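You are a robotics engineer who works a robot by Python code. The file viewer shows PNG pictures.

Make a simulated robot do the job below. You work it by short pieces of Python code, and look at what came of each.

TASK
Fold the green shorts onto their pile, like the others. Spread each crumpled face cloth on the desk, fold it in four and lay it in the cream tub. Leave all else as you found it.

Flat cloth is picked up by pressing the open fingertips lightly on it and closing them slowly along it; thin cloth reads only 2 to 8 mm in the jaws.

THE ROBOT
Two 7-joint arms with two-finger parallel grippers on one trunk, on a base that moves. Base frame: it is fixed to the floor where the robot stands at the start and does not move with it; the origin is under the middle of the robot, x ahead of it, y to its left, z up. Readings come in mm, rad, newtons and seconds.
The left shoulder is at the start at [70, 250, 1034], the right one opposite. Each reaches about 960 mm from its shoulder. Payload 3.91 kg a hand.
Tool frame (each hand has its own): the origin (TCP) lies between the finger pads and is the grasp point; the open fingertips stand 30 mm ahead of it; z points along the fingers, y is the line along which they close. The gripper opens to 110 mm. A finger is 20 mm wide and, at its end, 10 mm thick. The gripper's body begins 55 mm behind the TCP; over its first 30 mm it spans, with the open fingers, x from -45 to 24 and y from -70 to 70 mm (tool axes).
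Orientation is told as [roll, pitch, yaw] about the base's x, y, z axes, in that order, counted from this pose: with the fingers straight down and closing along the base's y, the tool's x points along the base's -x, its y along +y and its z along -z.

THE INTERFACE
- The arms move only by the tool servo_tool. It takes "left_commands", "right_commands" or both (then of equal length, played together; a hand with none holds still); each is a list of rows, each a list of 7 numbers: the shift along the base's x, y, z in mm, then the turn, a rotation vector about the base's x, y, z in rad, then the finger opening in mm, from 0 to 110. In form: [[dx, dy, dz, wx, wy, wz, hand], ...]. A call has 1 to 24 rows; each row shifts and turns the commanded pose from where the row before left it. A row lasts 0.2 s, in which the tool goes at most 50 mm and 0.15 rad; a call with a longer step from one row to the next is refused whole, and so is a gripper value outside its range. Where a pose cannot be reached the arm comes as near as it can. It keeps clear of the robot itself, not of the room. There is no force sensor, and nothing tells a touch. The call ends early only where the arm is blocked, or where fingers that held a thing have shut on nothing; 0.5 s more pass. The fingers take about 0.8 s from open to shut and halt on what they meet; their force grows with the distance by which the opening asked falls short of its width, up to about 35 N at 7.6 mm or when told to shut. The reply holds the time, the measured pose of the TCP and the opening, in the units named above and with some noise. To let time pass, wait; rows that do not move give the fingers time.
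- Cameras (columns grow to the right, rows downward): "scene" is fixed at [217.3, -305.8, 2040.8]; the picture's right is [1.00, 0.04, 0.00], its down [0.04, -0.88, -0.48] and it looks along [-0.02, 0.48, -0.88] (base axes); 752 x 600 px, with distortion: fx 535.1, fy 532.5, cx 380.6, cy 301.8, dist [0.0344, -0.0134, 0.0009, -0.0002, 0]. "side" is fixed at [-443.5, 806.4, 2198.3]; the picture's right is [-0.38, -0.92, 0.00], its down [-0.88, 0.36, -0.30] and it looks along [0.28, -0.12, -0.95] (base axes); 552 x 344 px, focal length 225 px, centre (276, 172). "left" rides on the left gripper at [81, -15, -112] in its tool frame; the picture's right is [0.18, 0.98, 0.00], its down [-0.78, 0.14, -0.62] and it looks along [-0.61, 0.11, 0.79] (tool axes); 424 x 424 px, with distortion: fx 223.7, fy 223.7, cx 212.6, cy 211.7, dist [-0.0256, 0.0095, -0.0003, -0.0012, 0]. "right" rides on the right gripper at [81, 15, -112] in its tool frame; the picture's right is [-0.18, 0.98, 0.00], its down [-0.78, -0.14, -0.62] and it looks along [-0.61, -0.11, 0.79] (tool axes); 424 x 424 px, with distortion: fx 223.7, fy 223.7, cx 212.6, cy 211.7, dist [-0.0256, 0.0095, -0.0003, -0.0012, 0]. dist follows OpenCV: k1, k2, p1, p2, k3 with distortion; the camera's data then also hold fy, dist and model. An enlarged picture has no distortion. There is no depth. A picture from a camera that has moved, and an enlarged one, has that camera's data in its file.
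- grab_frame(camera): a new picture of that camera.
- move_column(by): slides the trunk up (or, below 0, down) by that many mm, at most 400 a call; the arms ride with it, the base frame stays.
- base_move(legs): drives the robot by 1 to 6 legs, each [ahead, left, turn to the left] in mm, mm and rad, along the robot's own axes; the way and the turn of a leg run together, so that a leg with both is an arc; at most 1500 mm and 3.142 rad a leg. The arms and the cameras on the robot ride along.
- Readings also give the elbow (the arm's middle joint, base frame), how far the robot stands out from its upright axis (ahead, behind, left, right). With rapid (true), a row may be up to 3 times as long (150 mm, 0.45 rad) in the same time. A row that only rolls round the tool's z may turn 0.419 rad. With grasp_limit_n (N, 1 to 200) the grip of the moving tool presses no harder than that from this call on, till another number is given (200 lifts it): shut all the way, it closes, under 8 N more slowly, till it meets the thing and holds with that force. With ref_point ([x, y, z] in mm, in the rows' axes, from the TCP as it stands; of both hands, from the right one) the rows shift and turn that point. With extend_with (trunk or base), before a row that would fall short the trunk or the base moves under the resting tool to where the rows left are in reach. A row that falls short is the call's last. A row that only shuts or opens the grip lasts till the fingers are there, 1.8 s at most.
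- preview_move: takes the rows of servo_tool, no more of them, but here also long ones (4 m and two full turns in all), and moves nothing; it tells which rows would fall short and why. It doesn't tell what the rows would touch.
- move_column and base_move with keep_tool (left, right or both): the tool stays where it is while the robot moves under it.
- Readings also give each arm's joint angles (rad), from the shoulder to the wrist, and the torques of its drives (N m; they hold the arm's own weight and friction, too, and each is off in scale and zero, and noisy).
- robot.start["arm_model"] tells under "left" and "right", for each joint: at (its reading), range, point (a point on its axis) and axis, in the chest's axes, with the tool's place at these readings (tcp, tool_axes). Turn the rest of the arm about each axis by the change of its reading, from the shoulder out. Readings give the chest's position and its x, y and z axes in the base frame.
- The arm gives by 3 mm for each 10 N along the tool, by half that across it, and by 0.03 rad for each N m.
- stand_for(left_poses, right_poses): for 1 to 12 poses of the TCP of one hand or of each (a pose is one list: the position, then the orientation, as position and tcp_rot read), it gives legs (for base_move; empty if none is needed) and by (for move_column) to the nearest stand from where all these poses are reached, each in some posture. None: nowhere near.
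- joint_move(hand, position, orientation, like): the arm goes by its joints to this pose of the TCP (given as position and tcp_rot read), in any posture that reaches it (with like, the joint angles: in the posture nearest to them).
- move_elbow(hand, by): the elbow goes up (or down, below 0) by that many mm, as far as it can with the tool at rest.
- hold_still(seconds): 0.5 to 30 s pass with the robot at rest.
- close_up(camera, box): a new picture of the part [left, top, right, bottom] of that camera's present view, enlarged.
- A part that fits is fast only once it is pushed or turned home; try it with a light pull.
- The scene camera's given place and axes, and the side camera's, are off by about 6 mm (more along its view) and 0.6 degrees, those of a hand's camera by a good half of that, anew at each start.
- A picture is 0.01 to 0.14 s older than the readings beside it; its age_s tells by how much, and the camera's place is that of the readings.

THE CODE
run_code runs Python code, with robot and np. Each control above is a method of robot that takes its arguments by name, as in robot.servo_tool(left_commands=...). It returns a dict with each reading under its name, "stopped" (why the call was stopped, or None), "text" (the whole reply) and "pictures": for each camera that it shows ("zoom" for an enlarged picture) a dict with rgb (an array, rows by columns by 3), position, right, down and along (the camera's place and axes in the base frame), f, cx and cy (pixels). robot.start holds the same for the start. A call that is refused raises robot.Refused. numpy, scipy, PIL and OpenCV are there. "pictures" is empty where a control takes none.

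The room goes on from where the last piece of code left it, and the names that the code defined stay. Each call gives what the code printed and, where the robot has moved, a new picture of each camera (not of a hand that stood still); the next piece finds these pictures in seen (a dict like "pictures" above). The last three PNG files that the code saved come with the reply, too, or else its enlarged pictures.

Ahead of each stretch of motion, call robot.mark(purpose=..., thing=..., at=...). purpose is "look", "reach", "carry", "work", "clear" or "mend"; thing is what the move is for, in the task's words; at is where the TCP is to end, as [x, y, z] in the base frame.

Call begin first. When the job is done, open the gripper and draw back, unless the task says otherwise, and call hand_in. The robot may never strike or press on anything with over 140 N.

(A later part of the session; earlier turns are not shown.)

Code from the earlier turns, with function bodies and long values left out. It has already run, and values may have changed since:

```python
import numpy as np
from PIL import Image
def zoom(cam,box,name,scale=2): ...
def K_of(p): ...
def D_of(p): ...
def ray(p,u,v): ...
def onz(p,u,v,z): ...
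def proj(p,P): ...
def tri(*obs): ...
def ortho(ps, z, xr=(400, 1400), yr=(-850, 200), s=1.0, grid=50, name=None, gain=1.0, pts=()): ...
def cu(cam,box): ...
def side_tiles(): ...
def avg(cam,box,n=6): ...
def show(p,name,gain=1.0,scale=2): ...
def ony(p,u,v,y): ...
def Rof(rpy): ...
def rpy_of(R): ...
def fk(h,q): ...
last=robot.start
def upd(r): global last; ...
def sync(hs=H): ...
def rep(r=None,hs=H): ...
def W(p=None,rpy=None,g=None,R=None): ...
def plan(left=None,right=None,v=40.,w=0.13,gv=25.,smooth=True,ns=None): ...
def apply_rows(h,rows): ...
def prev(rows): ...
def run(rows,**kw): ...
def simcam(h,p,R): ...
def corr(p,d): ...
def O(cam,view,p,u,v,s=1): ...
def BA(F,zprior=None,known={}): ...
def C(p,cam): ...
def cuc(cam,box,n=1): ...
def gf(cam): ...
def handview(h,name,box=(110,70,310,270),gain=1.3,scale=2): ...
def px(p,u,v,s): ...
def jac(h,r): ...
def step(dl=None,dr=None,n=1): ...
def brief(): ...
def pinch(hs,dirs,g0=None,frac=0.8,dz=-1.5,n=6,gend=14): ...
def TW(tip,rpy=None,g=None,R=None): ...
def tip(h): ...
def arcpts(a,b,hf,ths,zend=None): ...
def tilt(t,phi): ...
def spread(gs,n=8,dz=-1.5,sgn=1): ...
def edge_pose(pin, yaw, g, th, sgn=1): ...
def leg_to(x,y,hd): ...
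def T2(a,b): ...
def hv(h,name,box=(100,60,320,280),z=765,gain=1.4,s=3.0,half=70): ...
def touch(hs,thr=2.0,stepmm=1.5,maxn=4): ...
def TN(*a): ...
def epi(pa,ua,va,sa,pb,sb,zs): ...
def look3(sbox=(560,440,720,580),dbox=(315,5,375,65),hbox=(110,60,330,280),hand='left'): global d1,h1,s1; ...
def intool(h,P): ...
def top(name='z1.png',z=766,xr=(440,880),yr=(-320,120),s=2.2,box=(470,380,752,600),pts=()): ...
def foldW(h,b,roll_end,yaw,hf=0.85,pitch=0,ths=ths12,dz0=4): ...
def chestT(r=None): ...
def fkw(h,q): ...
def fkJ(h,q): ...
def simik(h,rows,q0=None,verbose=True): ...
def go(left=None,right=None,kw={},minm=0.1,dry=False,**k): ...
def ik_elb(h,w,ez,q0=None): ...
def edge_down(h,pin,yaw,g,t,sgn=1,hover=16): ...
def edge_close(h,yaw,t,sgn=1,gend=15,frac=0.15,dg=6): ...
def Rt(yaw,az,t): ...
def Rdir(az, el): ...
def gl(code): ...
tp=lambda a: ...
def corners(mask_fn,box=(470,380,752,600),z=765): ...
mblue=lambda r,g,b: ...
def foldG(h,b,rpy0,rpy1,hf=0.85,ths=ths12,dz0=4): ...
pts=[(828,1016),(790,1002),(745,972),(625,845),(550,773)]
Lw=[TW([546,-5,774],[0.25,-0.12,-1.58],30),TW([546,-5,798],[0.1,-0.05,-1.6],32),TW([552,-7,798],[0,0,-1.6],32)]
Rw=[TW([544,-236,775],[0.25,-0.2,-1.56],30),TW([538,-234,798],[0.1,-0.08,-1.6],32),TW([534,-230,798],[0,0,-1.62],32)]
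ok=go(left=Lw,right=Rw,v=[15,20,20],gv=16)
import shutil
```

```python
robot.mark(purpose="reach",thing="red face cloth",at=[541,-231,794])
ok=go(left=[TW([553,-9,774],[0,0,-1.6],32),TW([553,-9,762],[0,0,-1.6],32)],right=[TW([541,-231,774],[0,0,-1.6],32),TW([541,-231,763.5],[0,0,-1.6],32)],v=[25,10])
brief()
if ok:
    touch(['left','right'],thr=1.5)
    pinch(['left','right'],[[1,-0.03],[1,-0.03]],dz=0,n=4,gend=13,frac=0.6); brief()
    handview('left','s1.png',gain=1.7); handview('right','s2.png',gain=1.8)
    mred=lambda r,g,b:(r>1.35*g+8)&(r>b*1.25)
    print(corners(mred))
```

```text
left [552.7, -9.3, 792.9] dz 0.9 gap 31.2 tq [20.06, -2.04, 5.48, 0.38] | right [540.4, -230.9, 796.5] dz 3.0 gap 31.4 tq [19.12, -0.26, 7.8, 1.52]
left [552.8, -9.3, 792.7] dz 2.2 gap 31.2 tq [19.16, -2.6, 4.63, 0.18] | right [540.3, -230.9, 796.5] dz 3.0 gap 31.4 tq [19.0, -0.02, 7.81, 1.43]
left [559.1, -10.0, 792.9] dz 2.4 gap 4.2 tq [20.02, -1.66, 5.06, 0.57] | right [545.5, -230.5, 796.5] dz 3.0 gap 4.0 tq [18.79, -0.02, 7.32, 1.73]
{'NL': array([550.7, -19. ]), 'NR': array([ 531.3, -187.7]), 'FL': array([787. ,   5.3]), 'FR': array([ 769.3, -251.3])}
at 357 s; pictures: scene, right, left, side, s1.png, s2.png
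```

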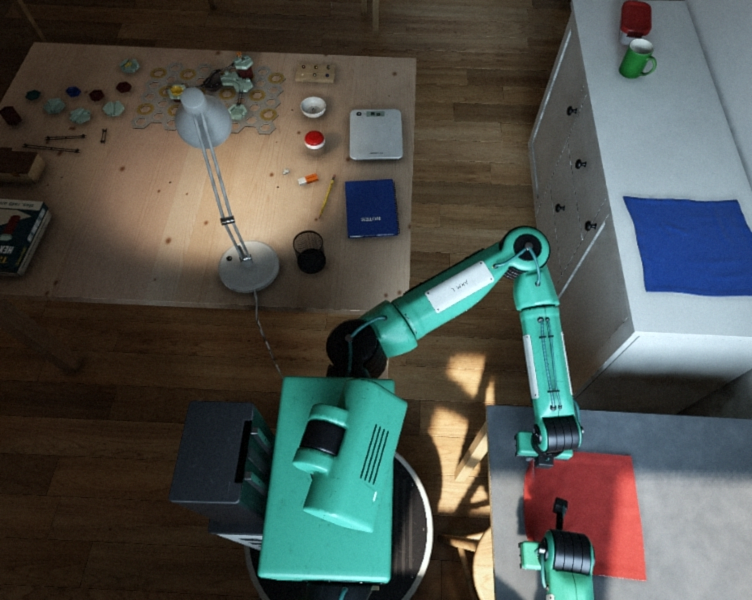

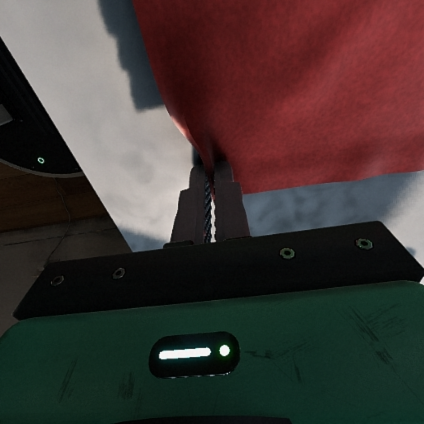

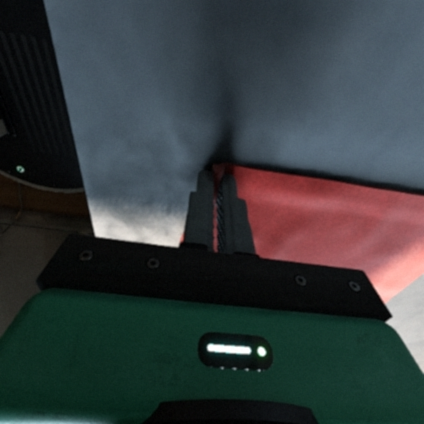

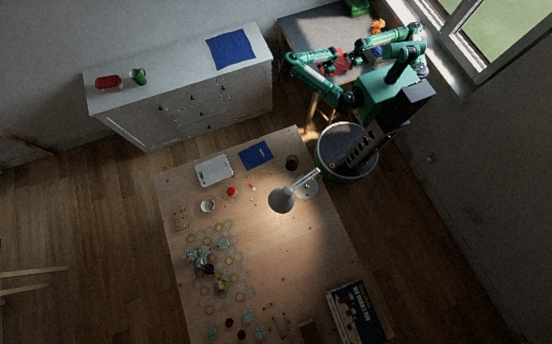

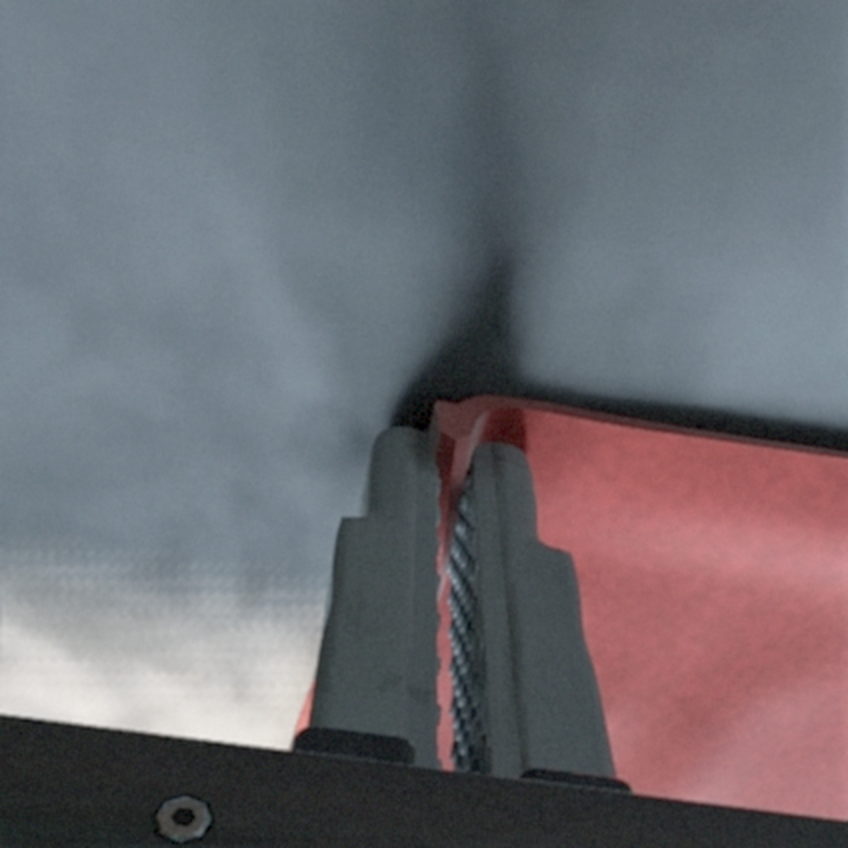

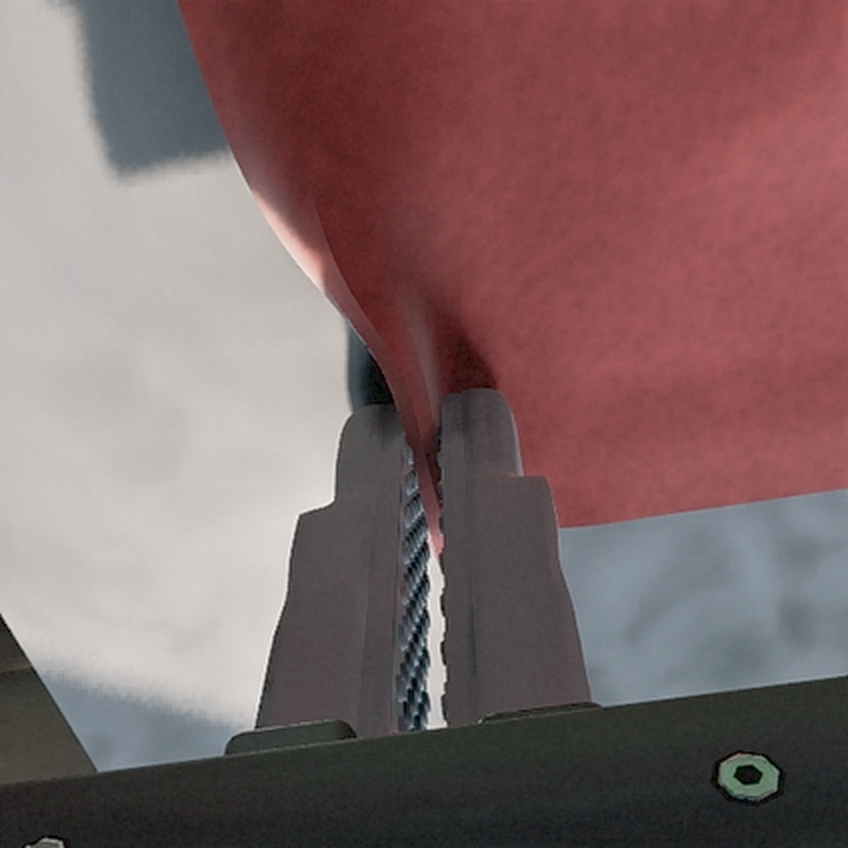

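```python
robot.mark(purpose="work",thing="red face cloth",at=[737,-236,806])
Lf=foldG('left',[745,-13,777],[0,0,-1.6],[-0.4,0,-1.63]); Rf=foldG('right',[726,-235.5,778],[0,0,-1.6],[-0.4,0,-1.63])
ok=go(left=Lf,right=Rf,v=30); brief()
top('s1.png',z=770)
handview('left','s2.png',box=(80,40,350,270),gain=1.5); handview('right','s3.png',box=(80,40,350,270),gain=1.6)
```

```text
left [757.0, -14.2, 802.8] dz -1.8 gap 4.0 tq [34.33, -0.77, 6.39, -1.08] | right [737.5, -236.0, 806.3] dz 0.7 gap 4.0 tq [29.57, 0.5, 9.44, 1.27]
at 360 s; pictures: scene, right, left, side, s1.png, s2.png, s3.png
```

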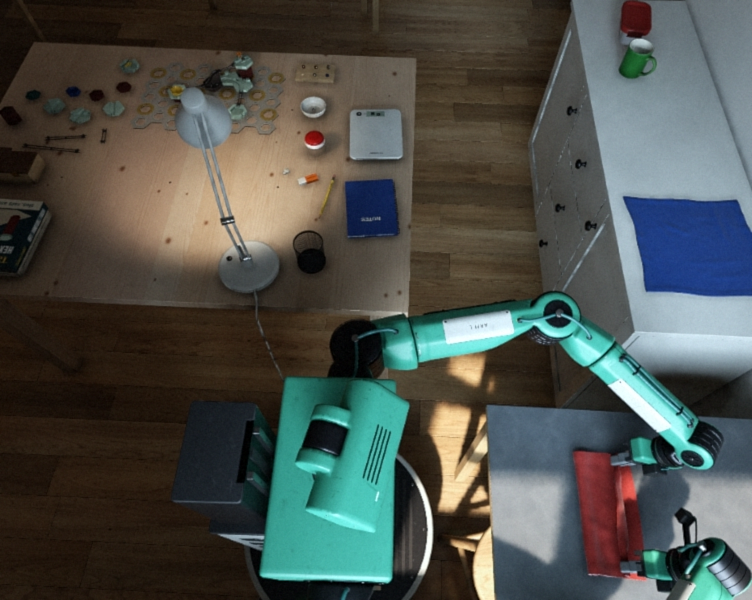

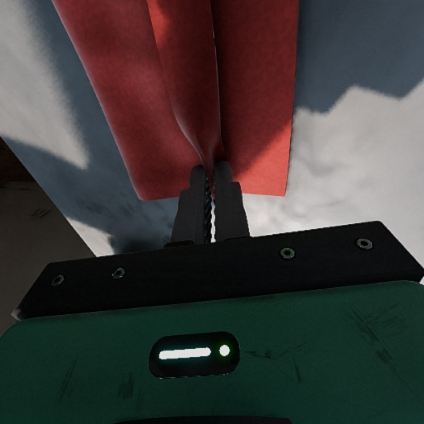

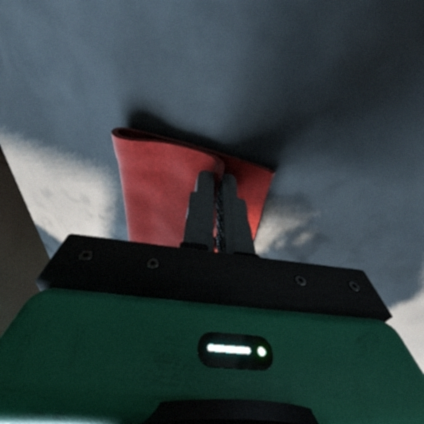

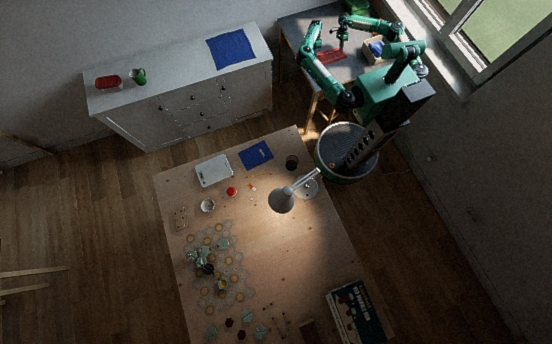

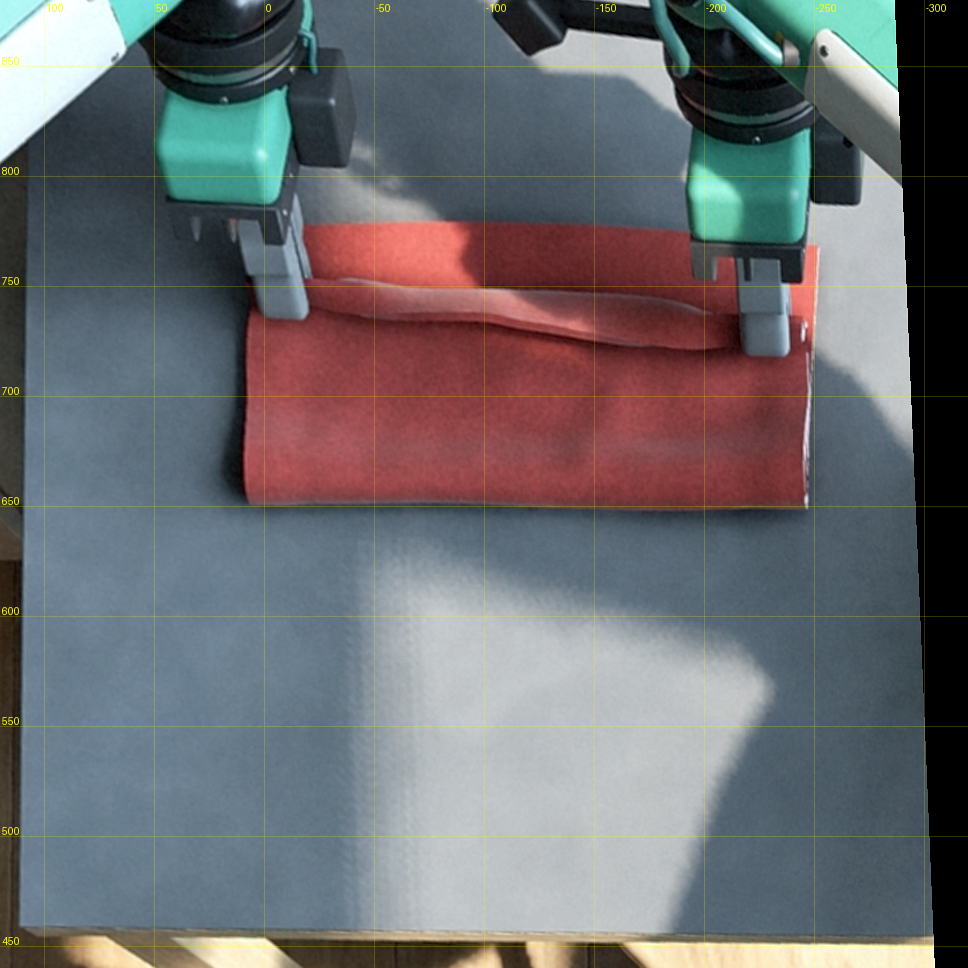

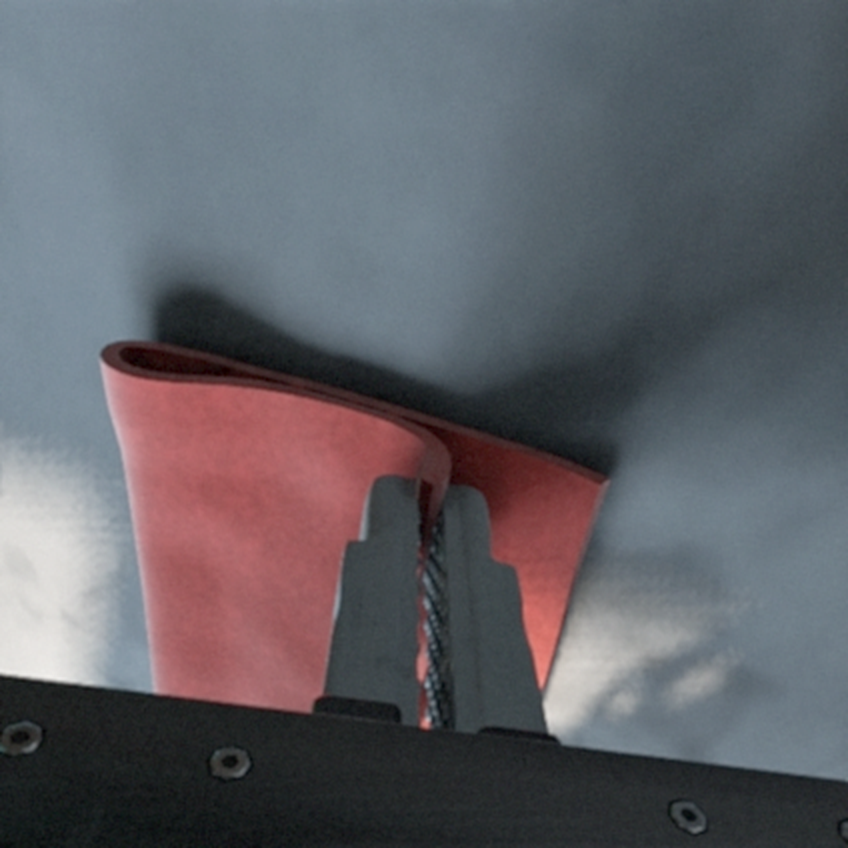

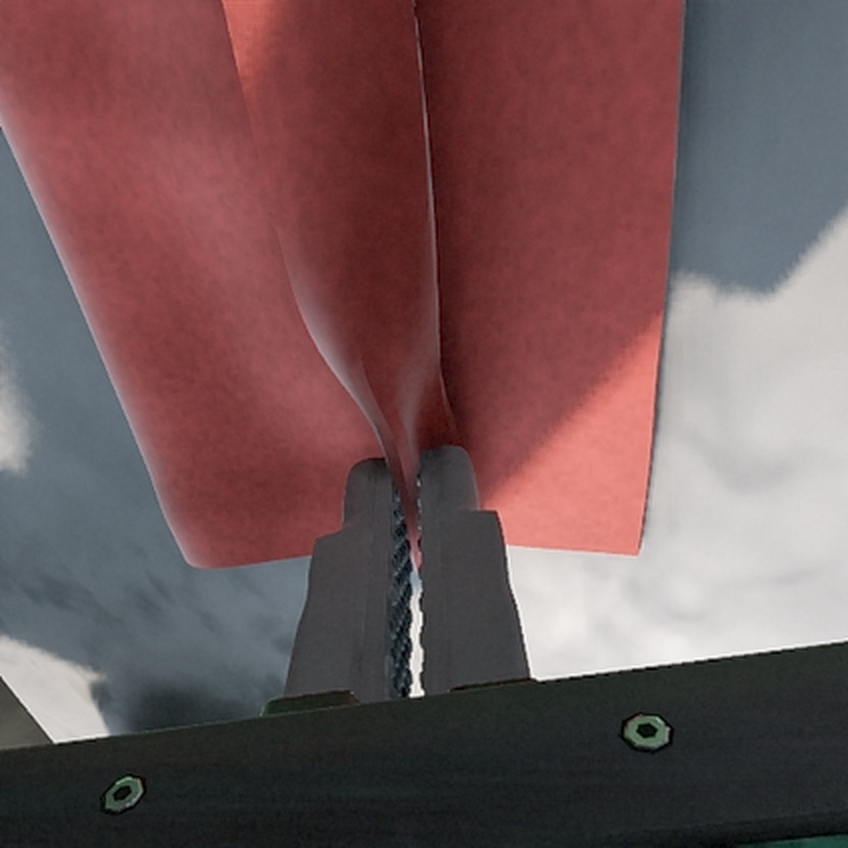

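```python
robot.mark(purpose="clear",thing="red face cloth",at=[755,-250,845])
Lw=[TW([750,-13,777],[-0.4,0,-1.63]),TW([750,-13,779],[-0.2,0,-1.63],28),TW([776,-14,782],[-0.05,0,-1.63],28),TW([780,0,815],[0,0,-1.63],32)]
Rw=[TW([724,-235.5,778],[-0.4,0,-1.63]),TW([722,-235.5,780],[-0.2,0,-1.63],28),TW([750,-237,782],[-0.05,0,-1.63],28),TW([750,-250,815],[0,0,-1.75],32)]
ok=go(left=Lw,right=Rw,v=[8,10,14,25],gv=12); brief()
top('s1.png',z=769)
pr=gf('right'); pl=gf('left')
ortho([pr],768,xr=(620,820),yr=(-300,-140),s=4,grid=10,name='s2.png',gain=1.6)
ortho([pl],767,xr=(620,820),yr=(-110,50),s=4,grid=10,name='s3.png',gain=1.6)
```

```text
left [779.9, -0.7, 843.4] dz -1.6 gap 31.0 tq [32.04, -1.94, 7.84, -1.58] | right [749.9, -249.8, 846.2] dz 1.2 gap 31.2 tq [26.99, -0.07, 10.79, 0.92]
at 362 s; pictures: scene, right, left, side, s1.png, s2.png, s3.png
```

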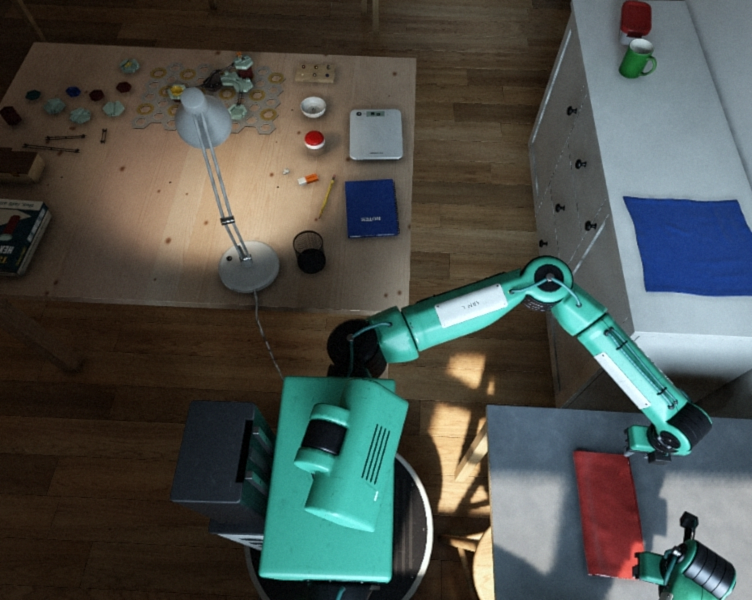

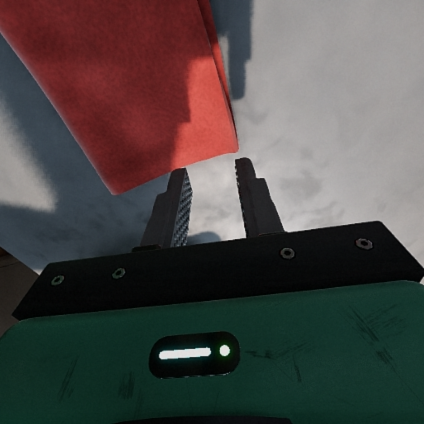

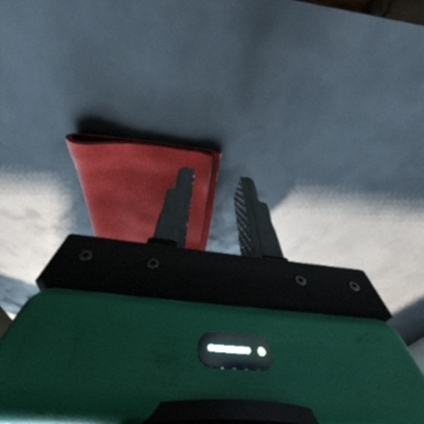

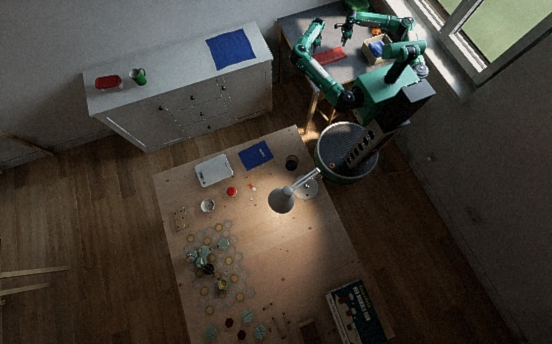

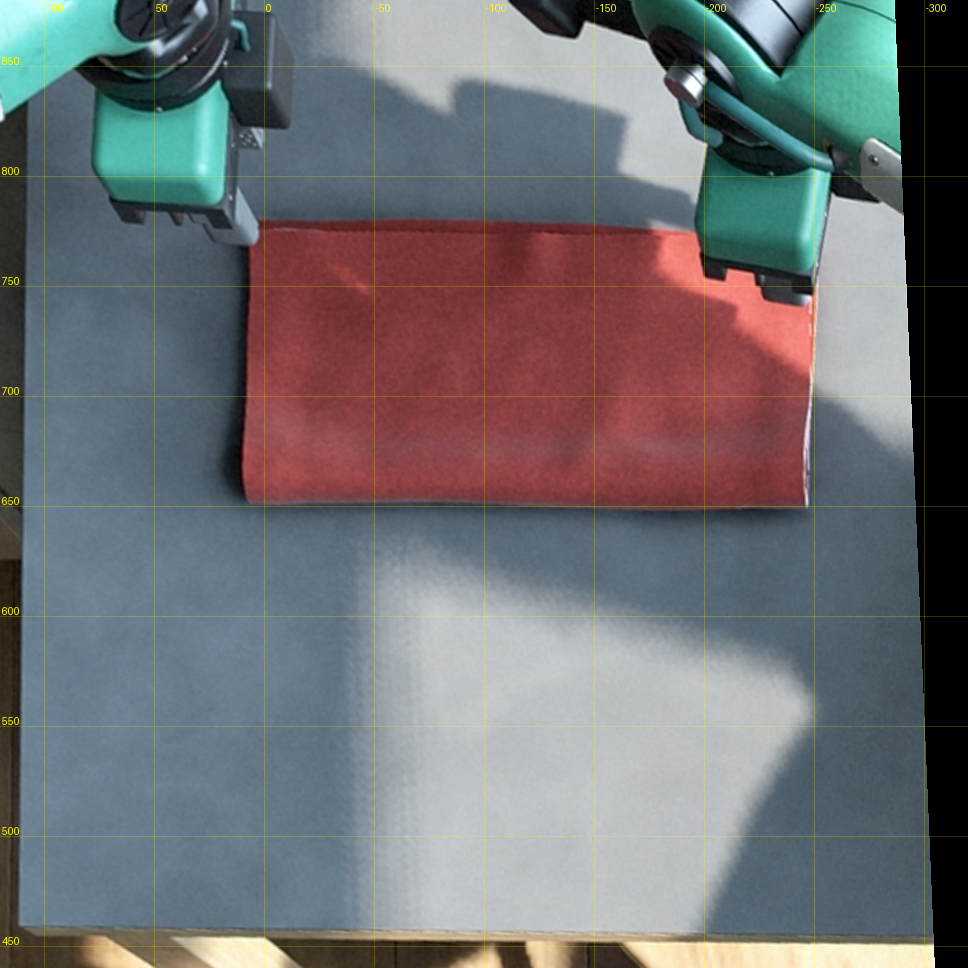

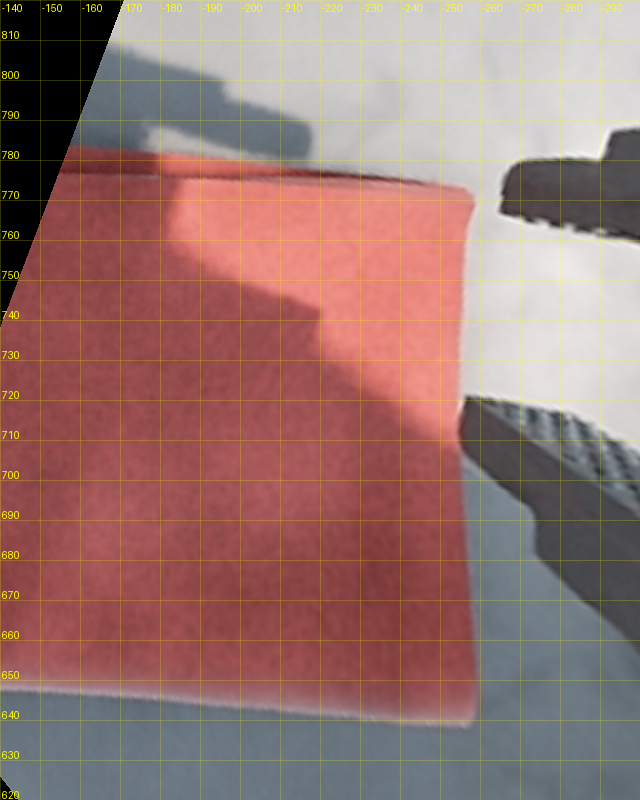

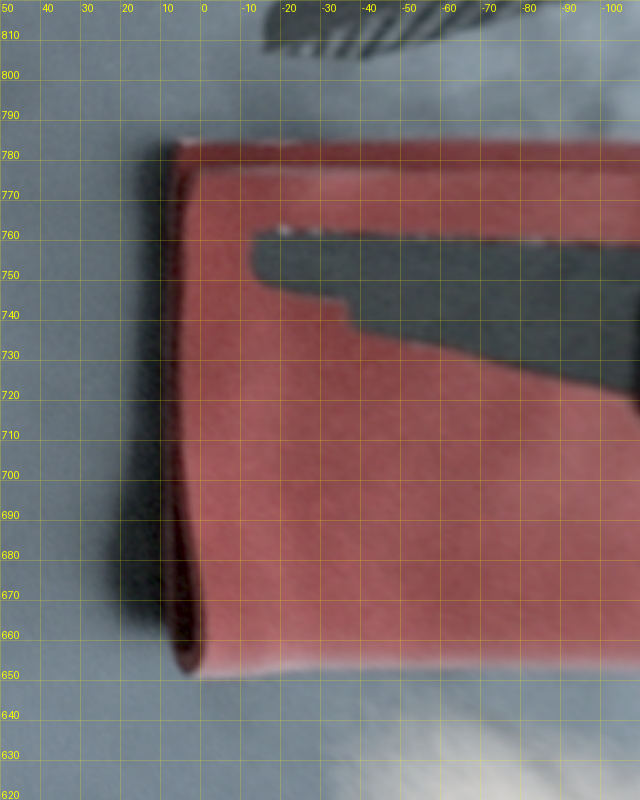

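```python
robot.mark(purpose="reach",thing="red face cloth",at=[711,-240,795])
yw=-3.16; pin=np.array([712,-216.5,766.3]); th=np.arcsin(4.5/49)
Lw=[TW([730,90,870],[0,-0.15,-1.63],32),TW([650,190,910],[0,-0.4,-1.65],30)]
Rw=[TW([728,-246,812],[0,0,-2.45],38),edge_pose(pin+[0,0,16],yw,42,th,1)]
ok=go(left=Lw,right=Rw,v=35,w=0.14)
if ok: ok=go(right=[edge_pose(pin,yw,42,th,1)],v=10)
brief()
if ok:
    touch(['right'],thr=2.2)
    hv('right','R',z=767,gain=1.6)
```

```text
left [650.6, 201.4, 936.1] dz -1.5 gap 31.0 tq [21.6, -4.56, 7.82, 0.38] | right [711.3, -239.9, 797.3] dz 3.1 gap 43.0 tq [23.21, -0.93, 9.13, 1.21]
left [650.6, 201.4, 936.1] dz -1.5 gap 31.0 tq [21.6, -4.56, 7.82, 0.38] | right [711.3, -239.9, 797.3] dz 3.1 gap 43.0 tq [23.21, -0.93, 9.13, 1.21]
at 367 s; pictures: scene, right, left, side, Ra.png, Rb.png
```

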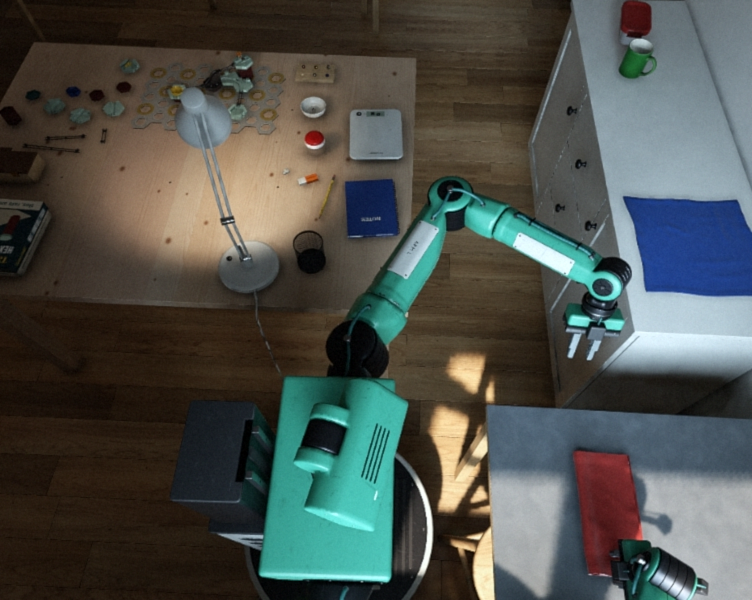

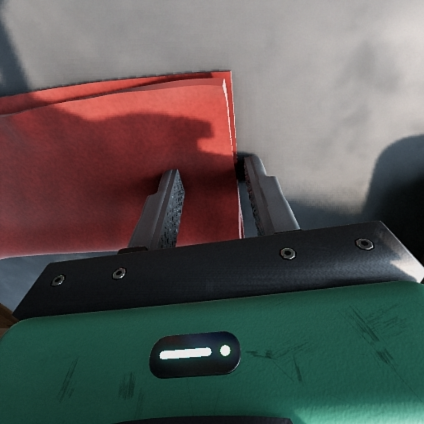

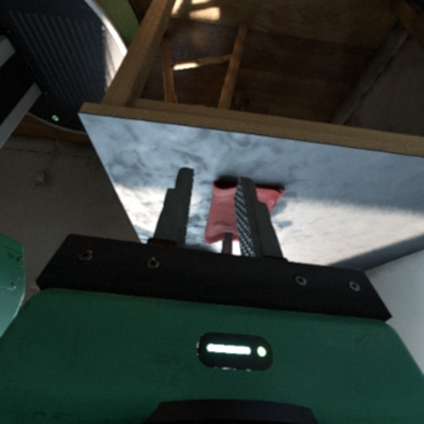

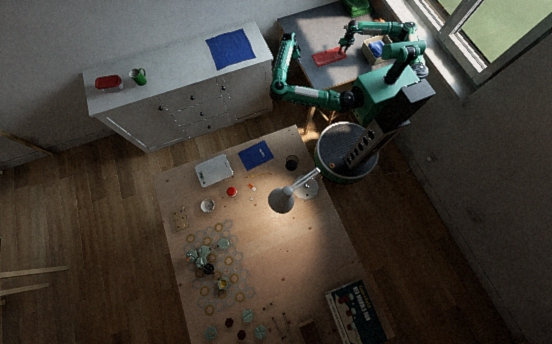

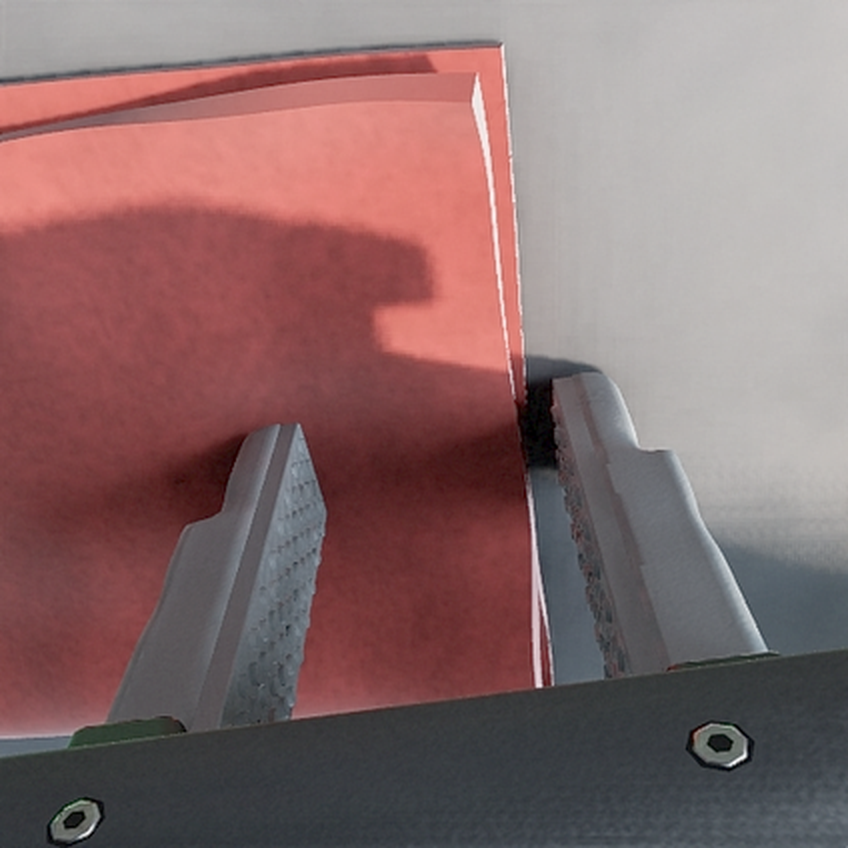

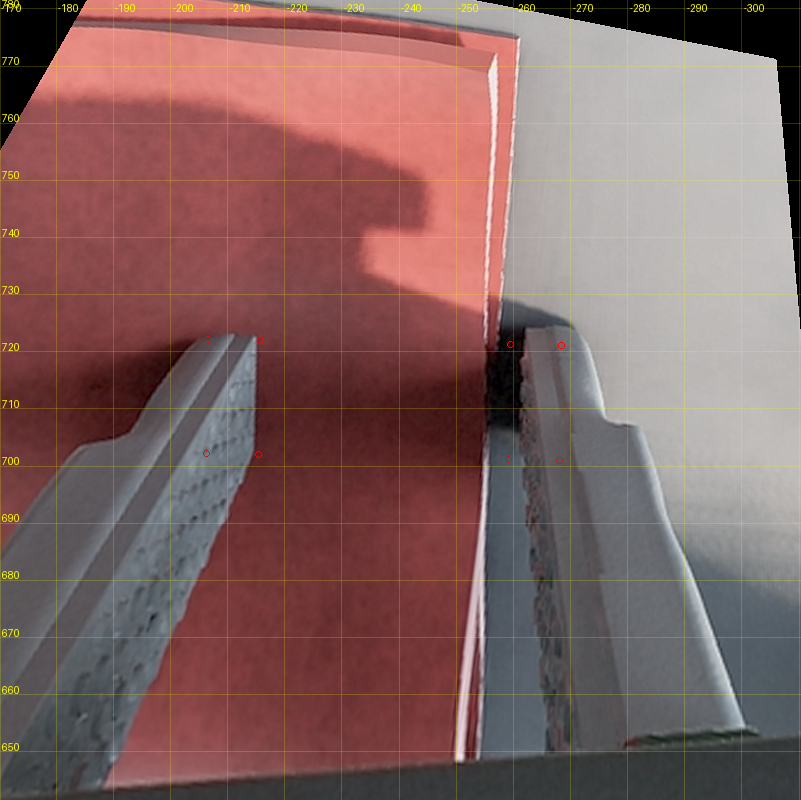

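```python
edge_close('right',yw,4.5); brief()
handview('right','s1.png',box=(90,30,340,280),gain=1.6)
if 6<last['right_finger_gap']<11:
    robot.mark(purpose="work",thing="red face cloth",at=[714,-29,809])
    Rf=foldG('right',[714,-43,782],[-0.2,0,yw],[0.48,0,yw+0.05])
    ok=go(right=Rf,v=30); brief()
    top('s2.png',z=772)
    pr=gf('right'); show(pr,'s3.png',1.5,2)
```

```text
left [650.4, 202.0, 936.1] dz -1.5 gap 31.0 tq [21.64, -5.3, 9.29, 0.35] | right [710.9, -232.3, 799.6] dz 5.5 gap 7.8 tq [21.1, 2.51, 7.32, 0.97]
left [650.7, 201.5, 936.2] dz -1.4 gap 31.0 tq [20.75, -3.88, 8.44, -0.85] | right [712.7, -27.8, 809.8] dz 1.2 gap 7.2 tq [26.99, 0.37, 7.68, -1.44]
at 372 s; pictures: scene, right, side, s1.png, s2.png, s3.png
```

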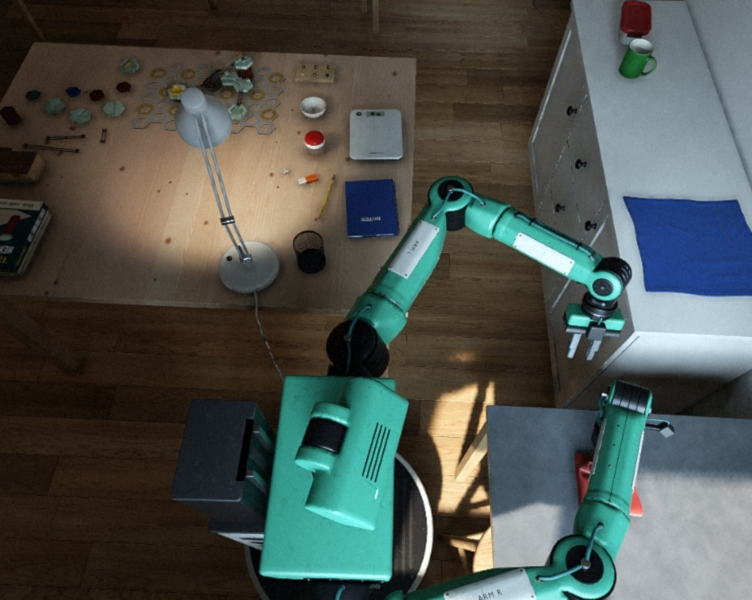

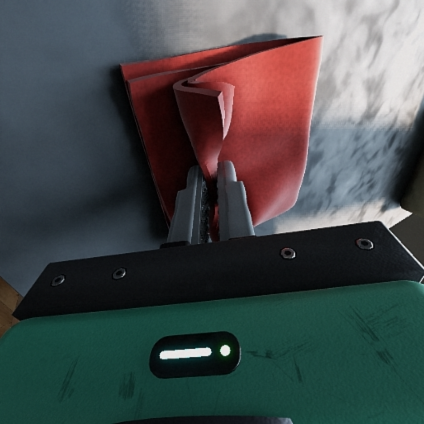

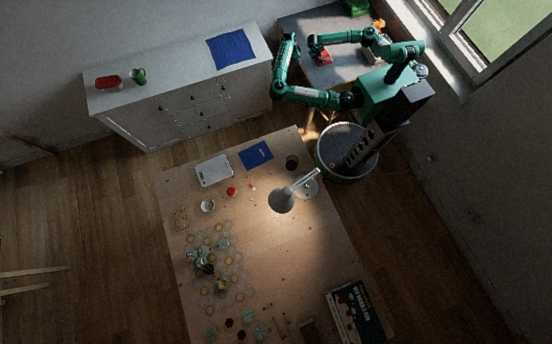

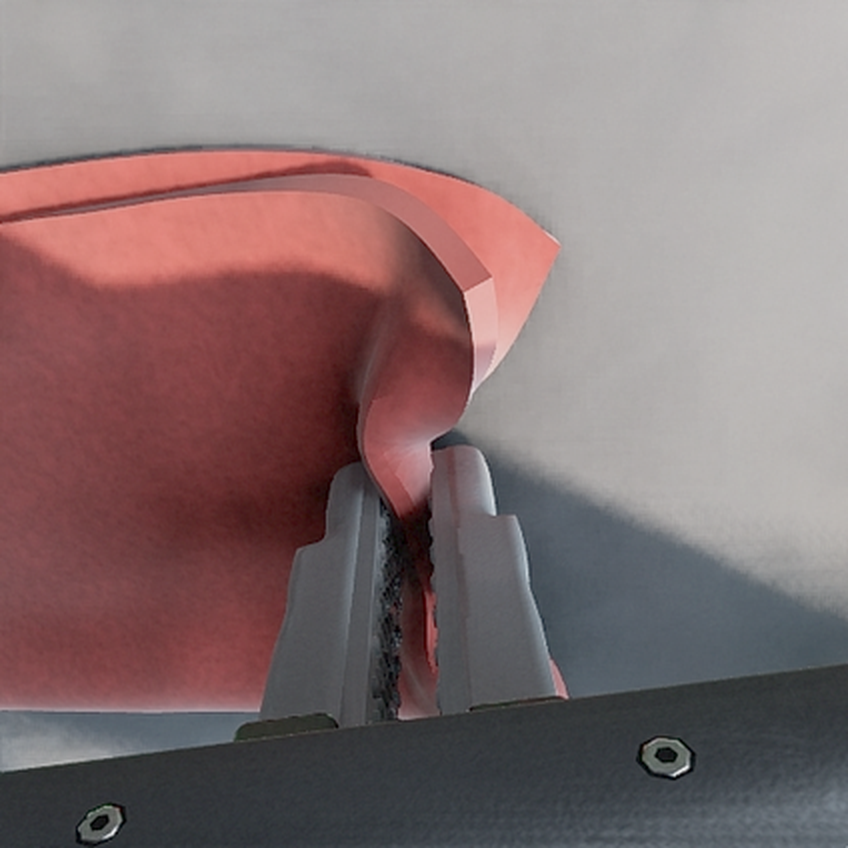

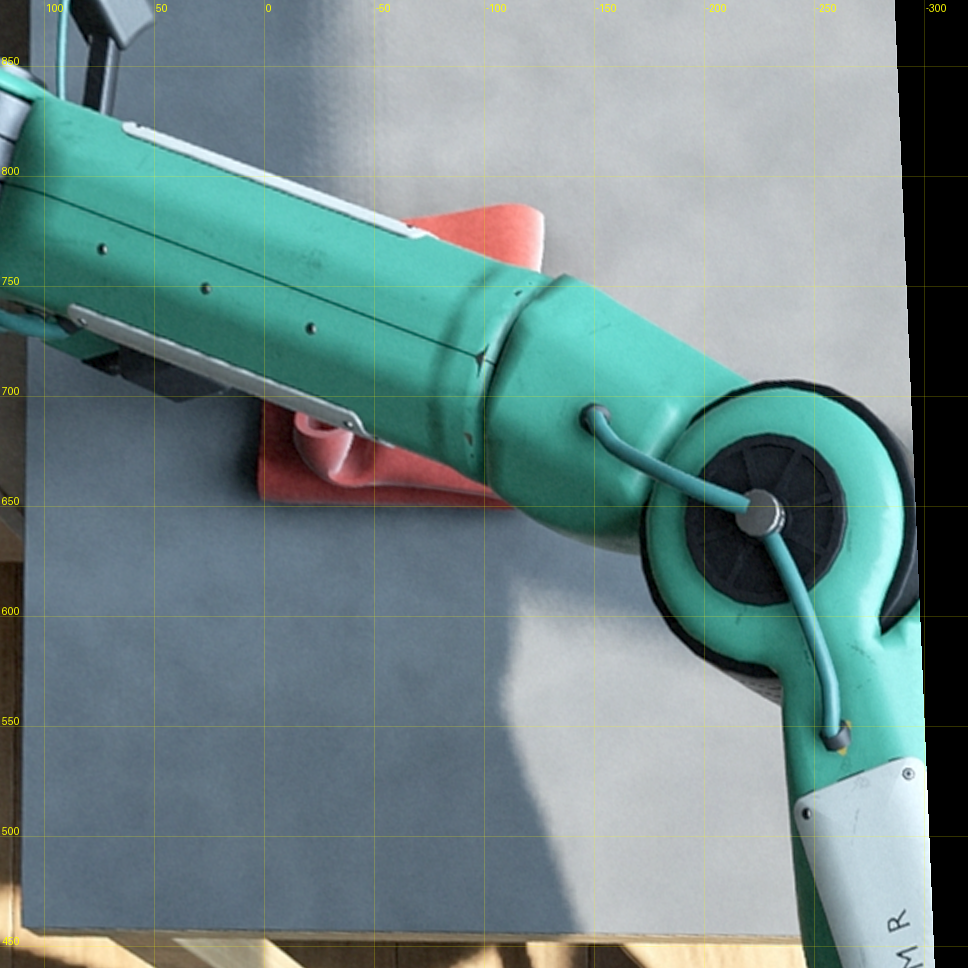

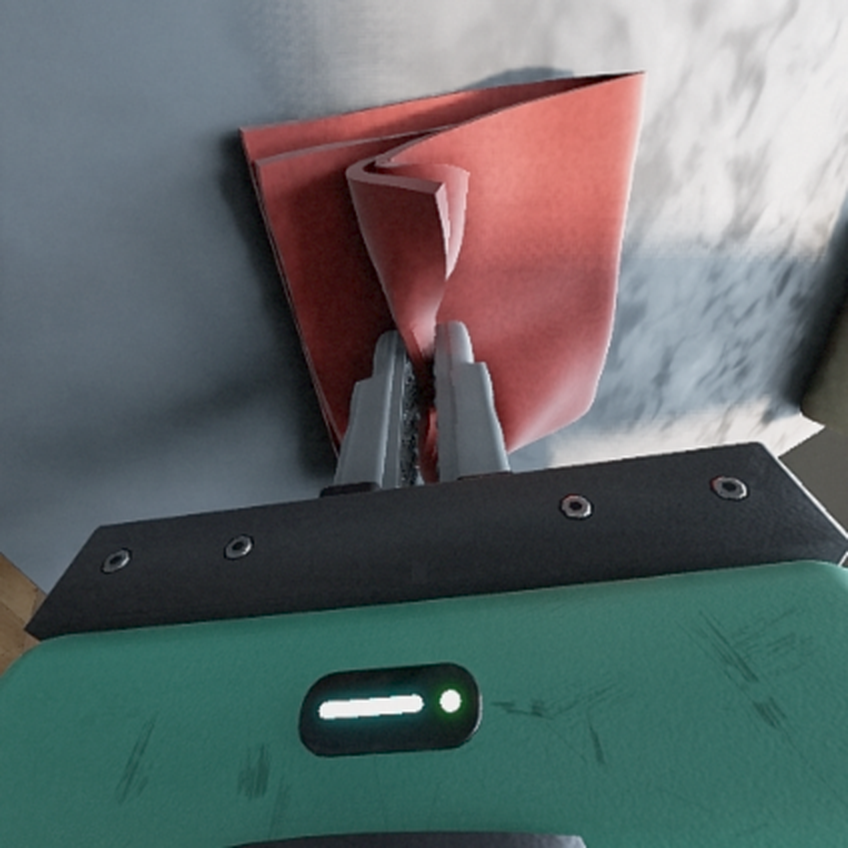

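```python
robot.mark(purpose="clear",thing="red face cloth",at=[714,-60,865])
y2=yw+0.05
Rw=[TW([714,-46,782],[0.3,0,y2],28),TW([714,4,783],[0.1,0,y2],28),TW([714,-4,820],[0,0,y2],36),TW([714,-60,835],[0,0,y2],48)]
ok=go(right=Rw,v=[10,16,25,30],gv=12); brief()
pr=gf('right'); show(pr,'s2.png',1.5,2); ortho([pr],774,xr=(610,830),yr=(-180,60),s=3.5,grid=10,name='s3.png',gain=1.5)
d1=cuc('side',[310,35,350,75],2); show(d1,'s1.png',1.6,2)
```

```text
left [650.8, 201.8, 936.0] dz -1.6 gap 31.0 tq [21.61, -4.5, 8.3, -0.59] | right [714.1, -60.7, 865.7] dz 0.7 gap 48.2 tq [27.66, 0.67, 10.33, 0.19]
at 375 s; pictures: scene, right, side, s2.png, s3.png, s1.png
```

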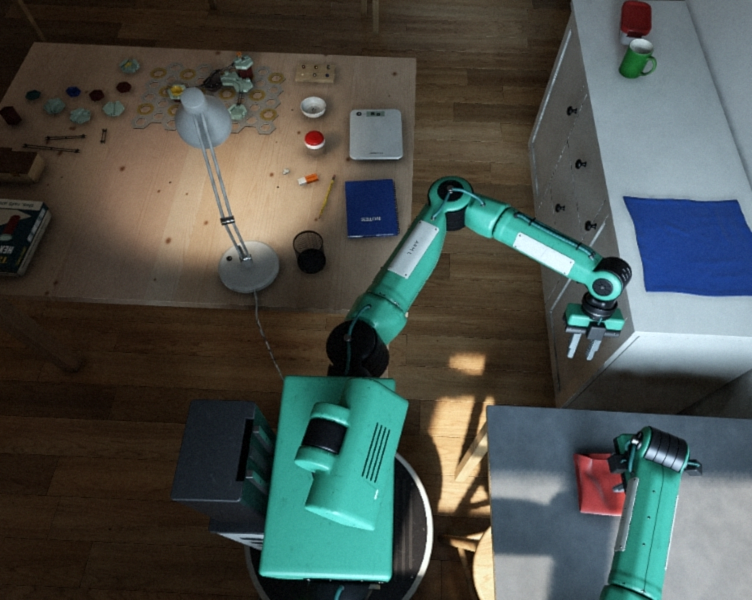

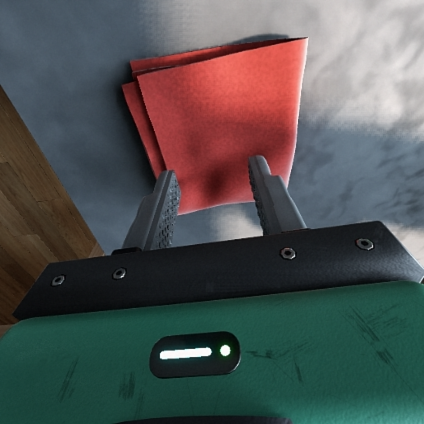

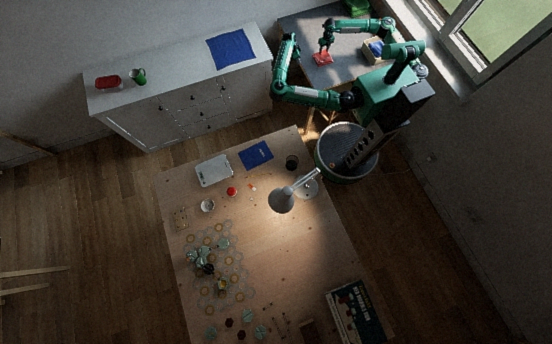

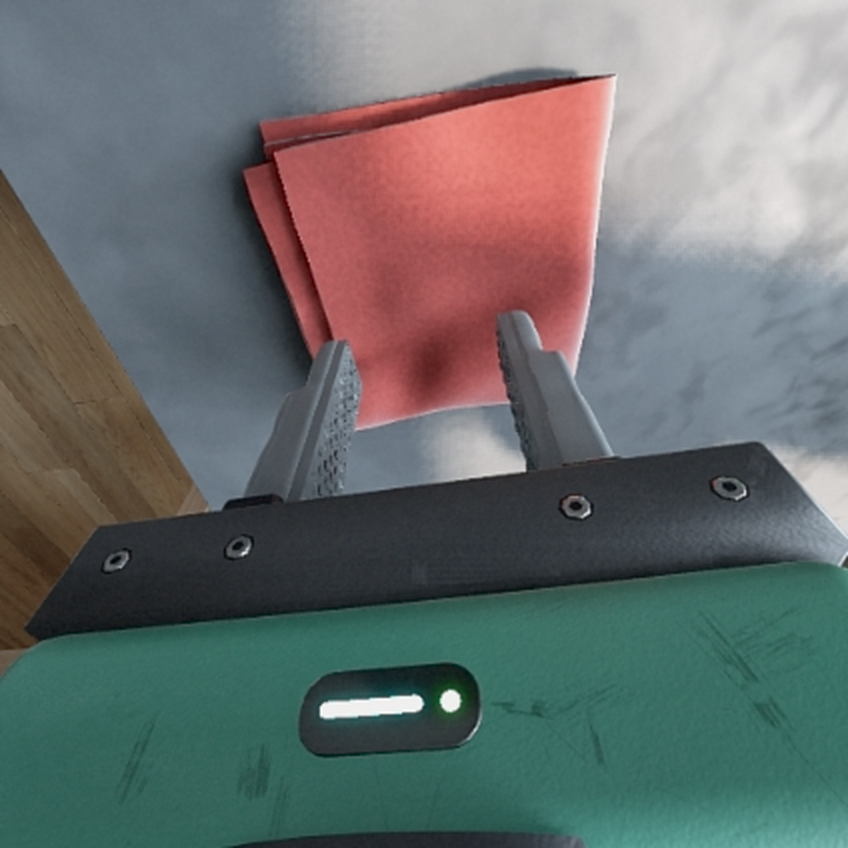

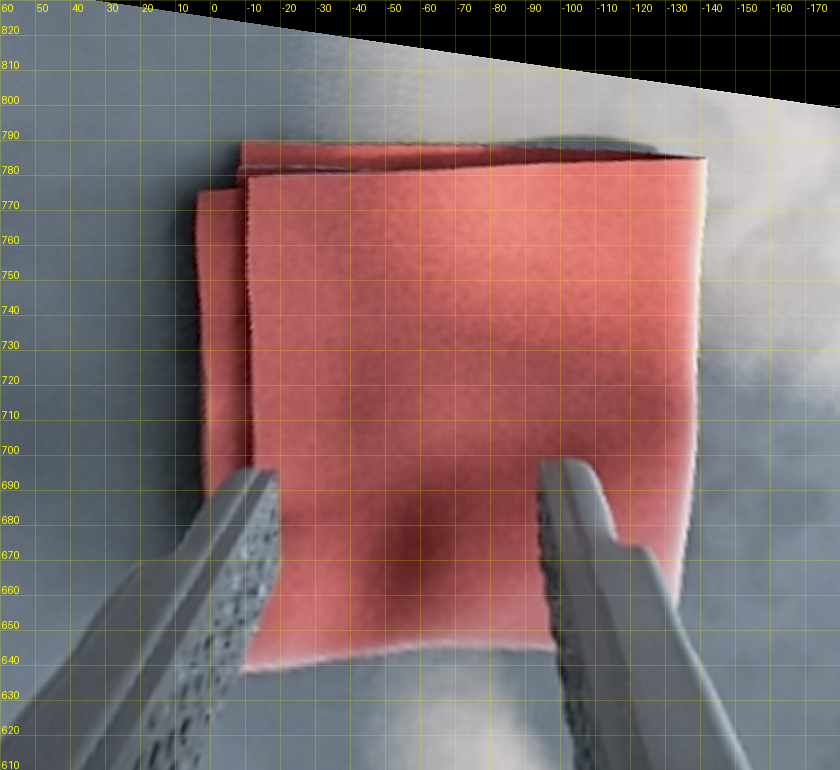

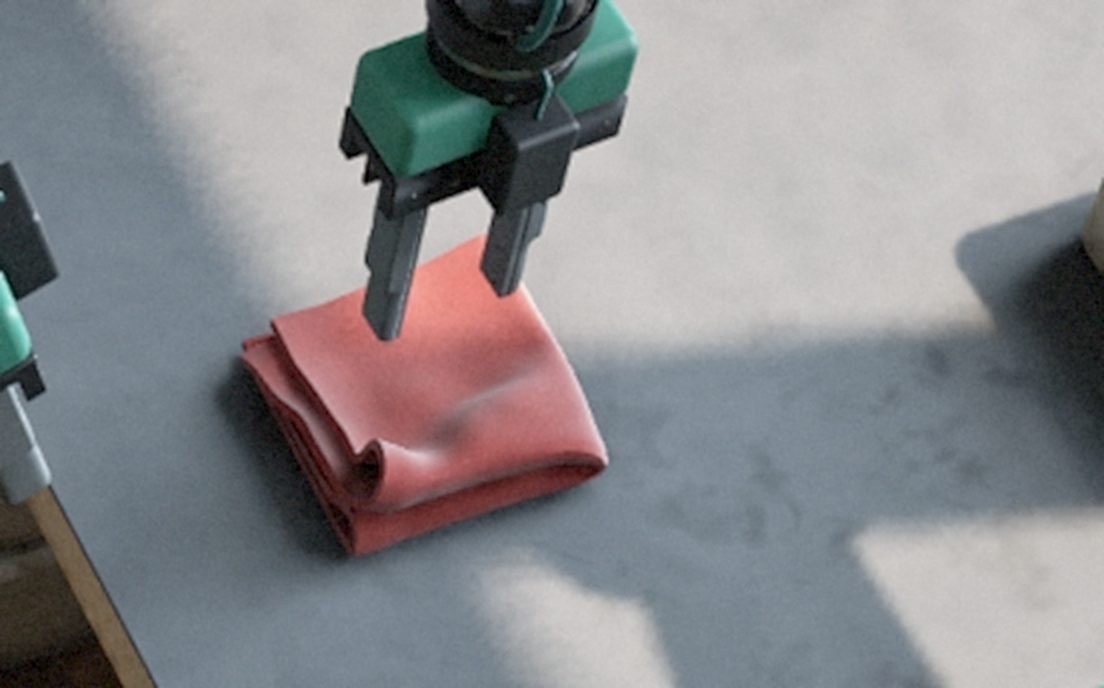

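```python
robot.mark(purpose="work",thing="red face cloth",at=[664,-50,806])
ok=go(right=[TW([668,-54,815],[0,0,-3.14],48),TW([664,-50,790],[0,0,-3.14],48),TW([664,-49,776],[0,0,-3.14],48)],v=[30,20,10]); brief()
d1=cuc('side',[310,35,350,75],2); show(d1,'s1.png',1.6,2)
robot.mark(purpose="reach",thing="red face cloth",at=[714,-122,800])
yw=-3.18
ax=np.array([-np.sin(yw+np.pi),np.cos(yw+np.pi),0])
pin=np.array([714,-138,771.5])+47*ax; th=np.arcsin(9.5/60)
ok=go(right=[TW([668,-54,808],[0,0,-3.14],50),edge_pose(pin+[0,0,34],yw,53,th,1)],v=[25,30]); brief()
d1=cuc('side',[310,35,350,75],2); show(d1,'s2.png',1.6,2)
pr=gf('right'); ortho([pr],774,xr=(610,830),yr=(-180,60),s=3.5,grid=10,name='s3.png',gain=1.5)
```

```text
left [650.5, 201.7, 936.3] dz -1.3 gap 31.0 tq [21.26, -5.1, 7.95, -0.53] | right [664.0, -49.6, 808.7] dz 2.7 gap 48.2 tq [25.83, -0.29, 9.61, 0.54]
left [650.5, 202.6, 936.0] dz -1.6 gap 31.0 tq [21.37, -4.77, 8.19, 0.42] | right [714.3, -122.2, 832.2] dz 1.3 gap 51.2 tq [27.76, 0.44, 10.49, 1.19]
at 378 s; pictures: scene, right, side, s1.png, s2.png, s3.png
```

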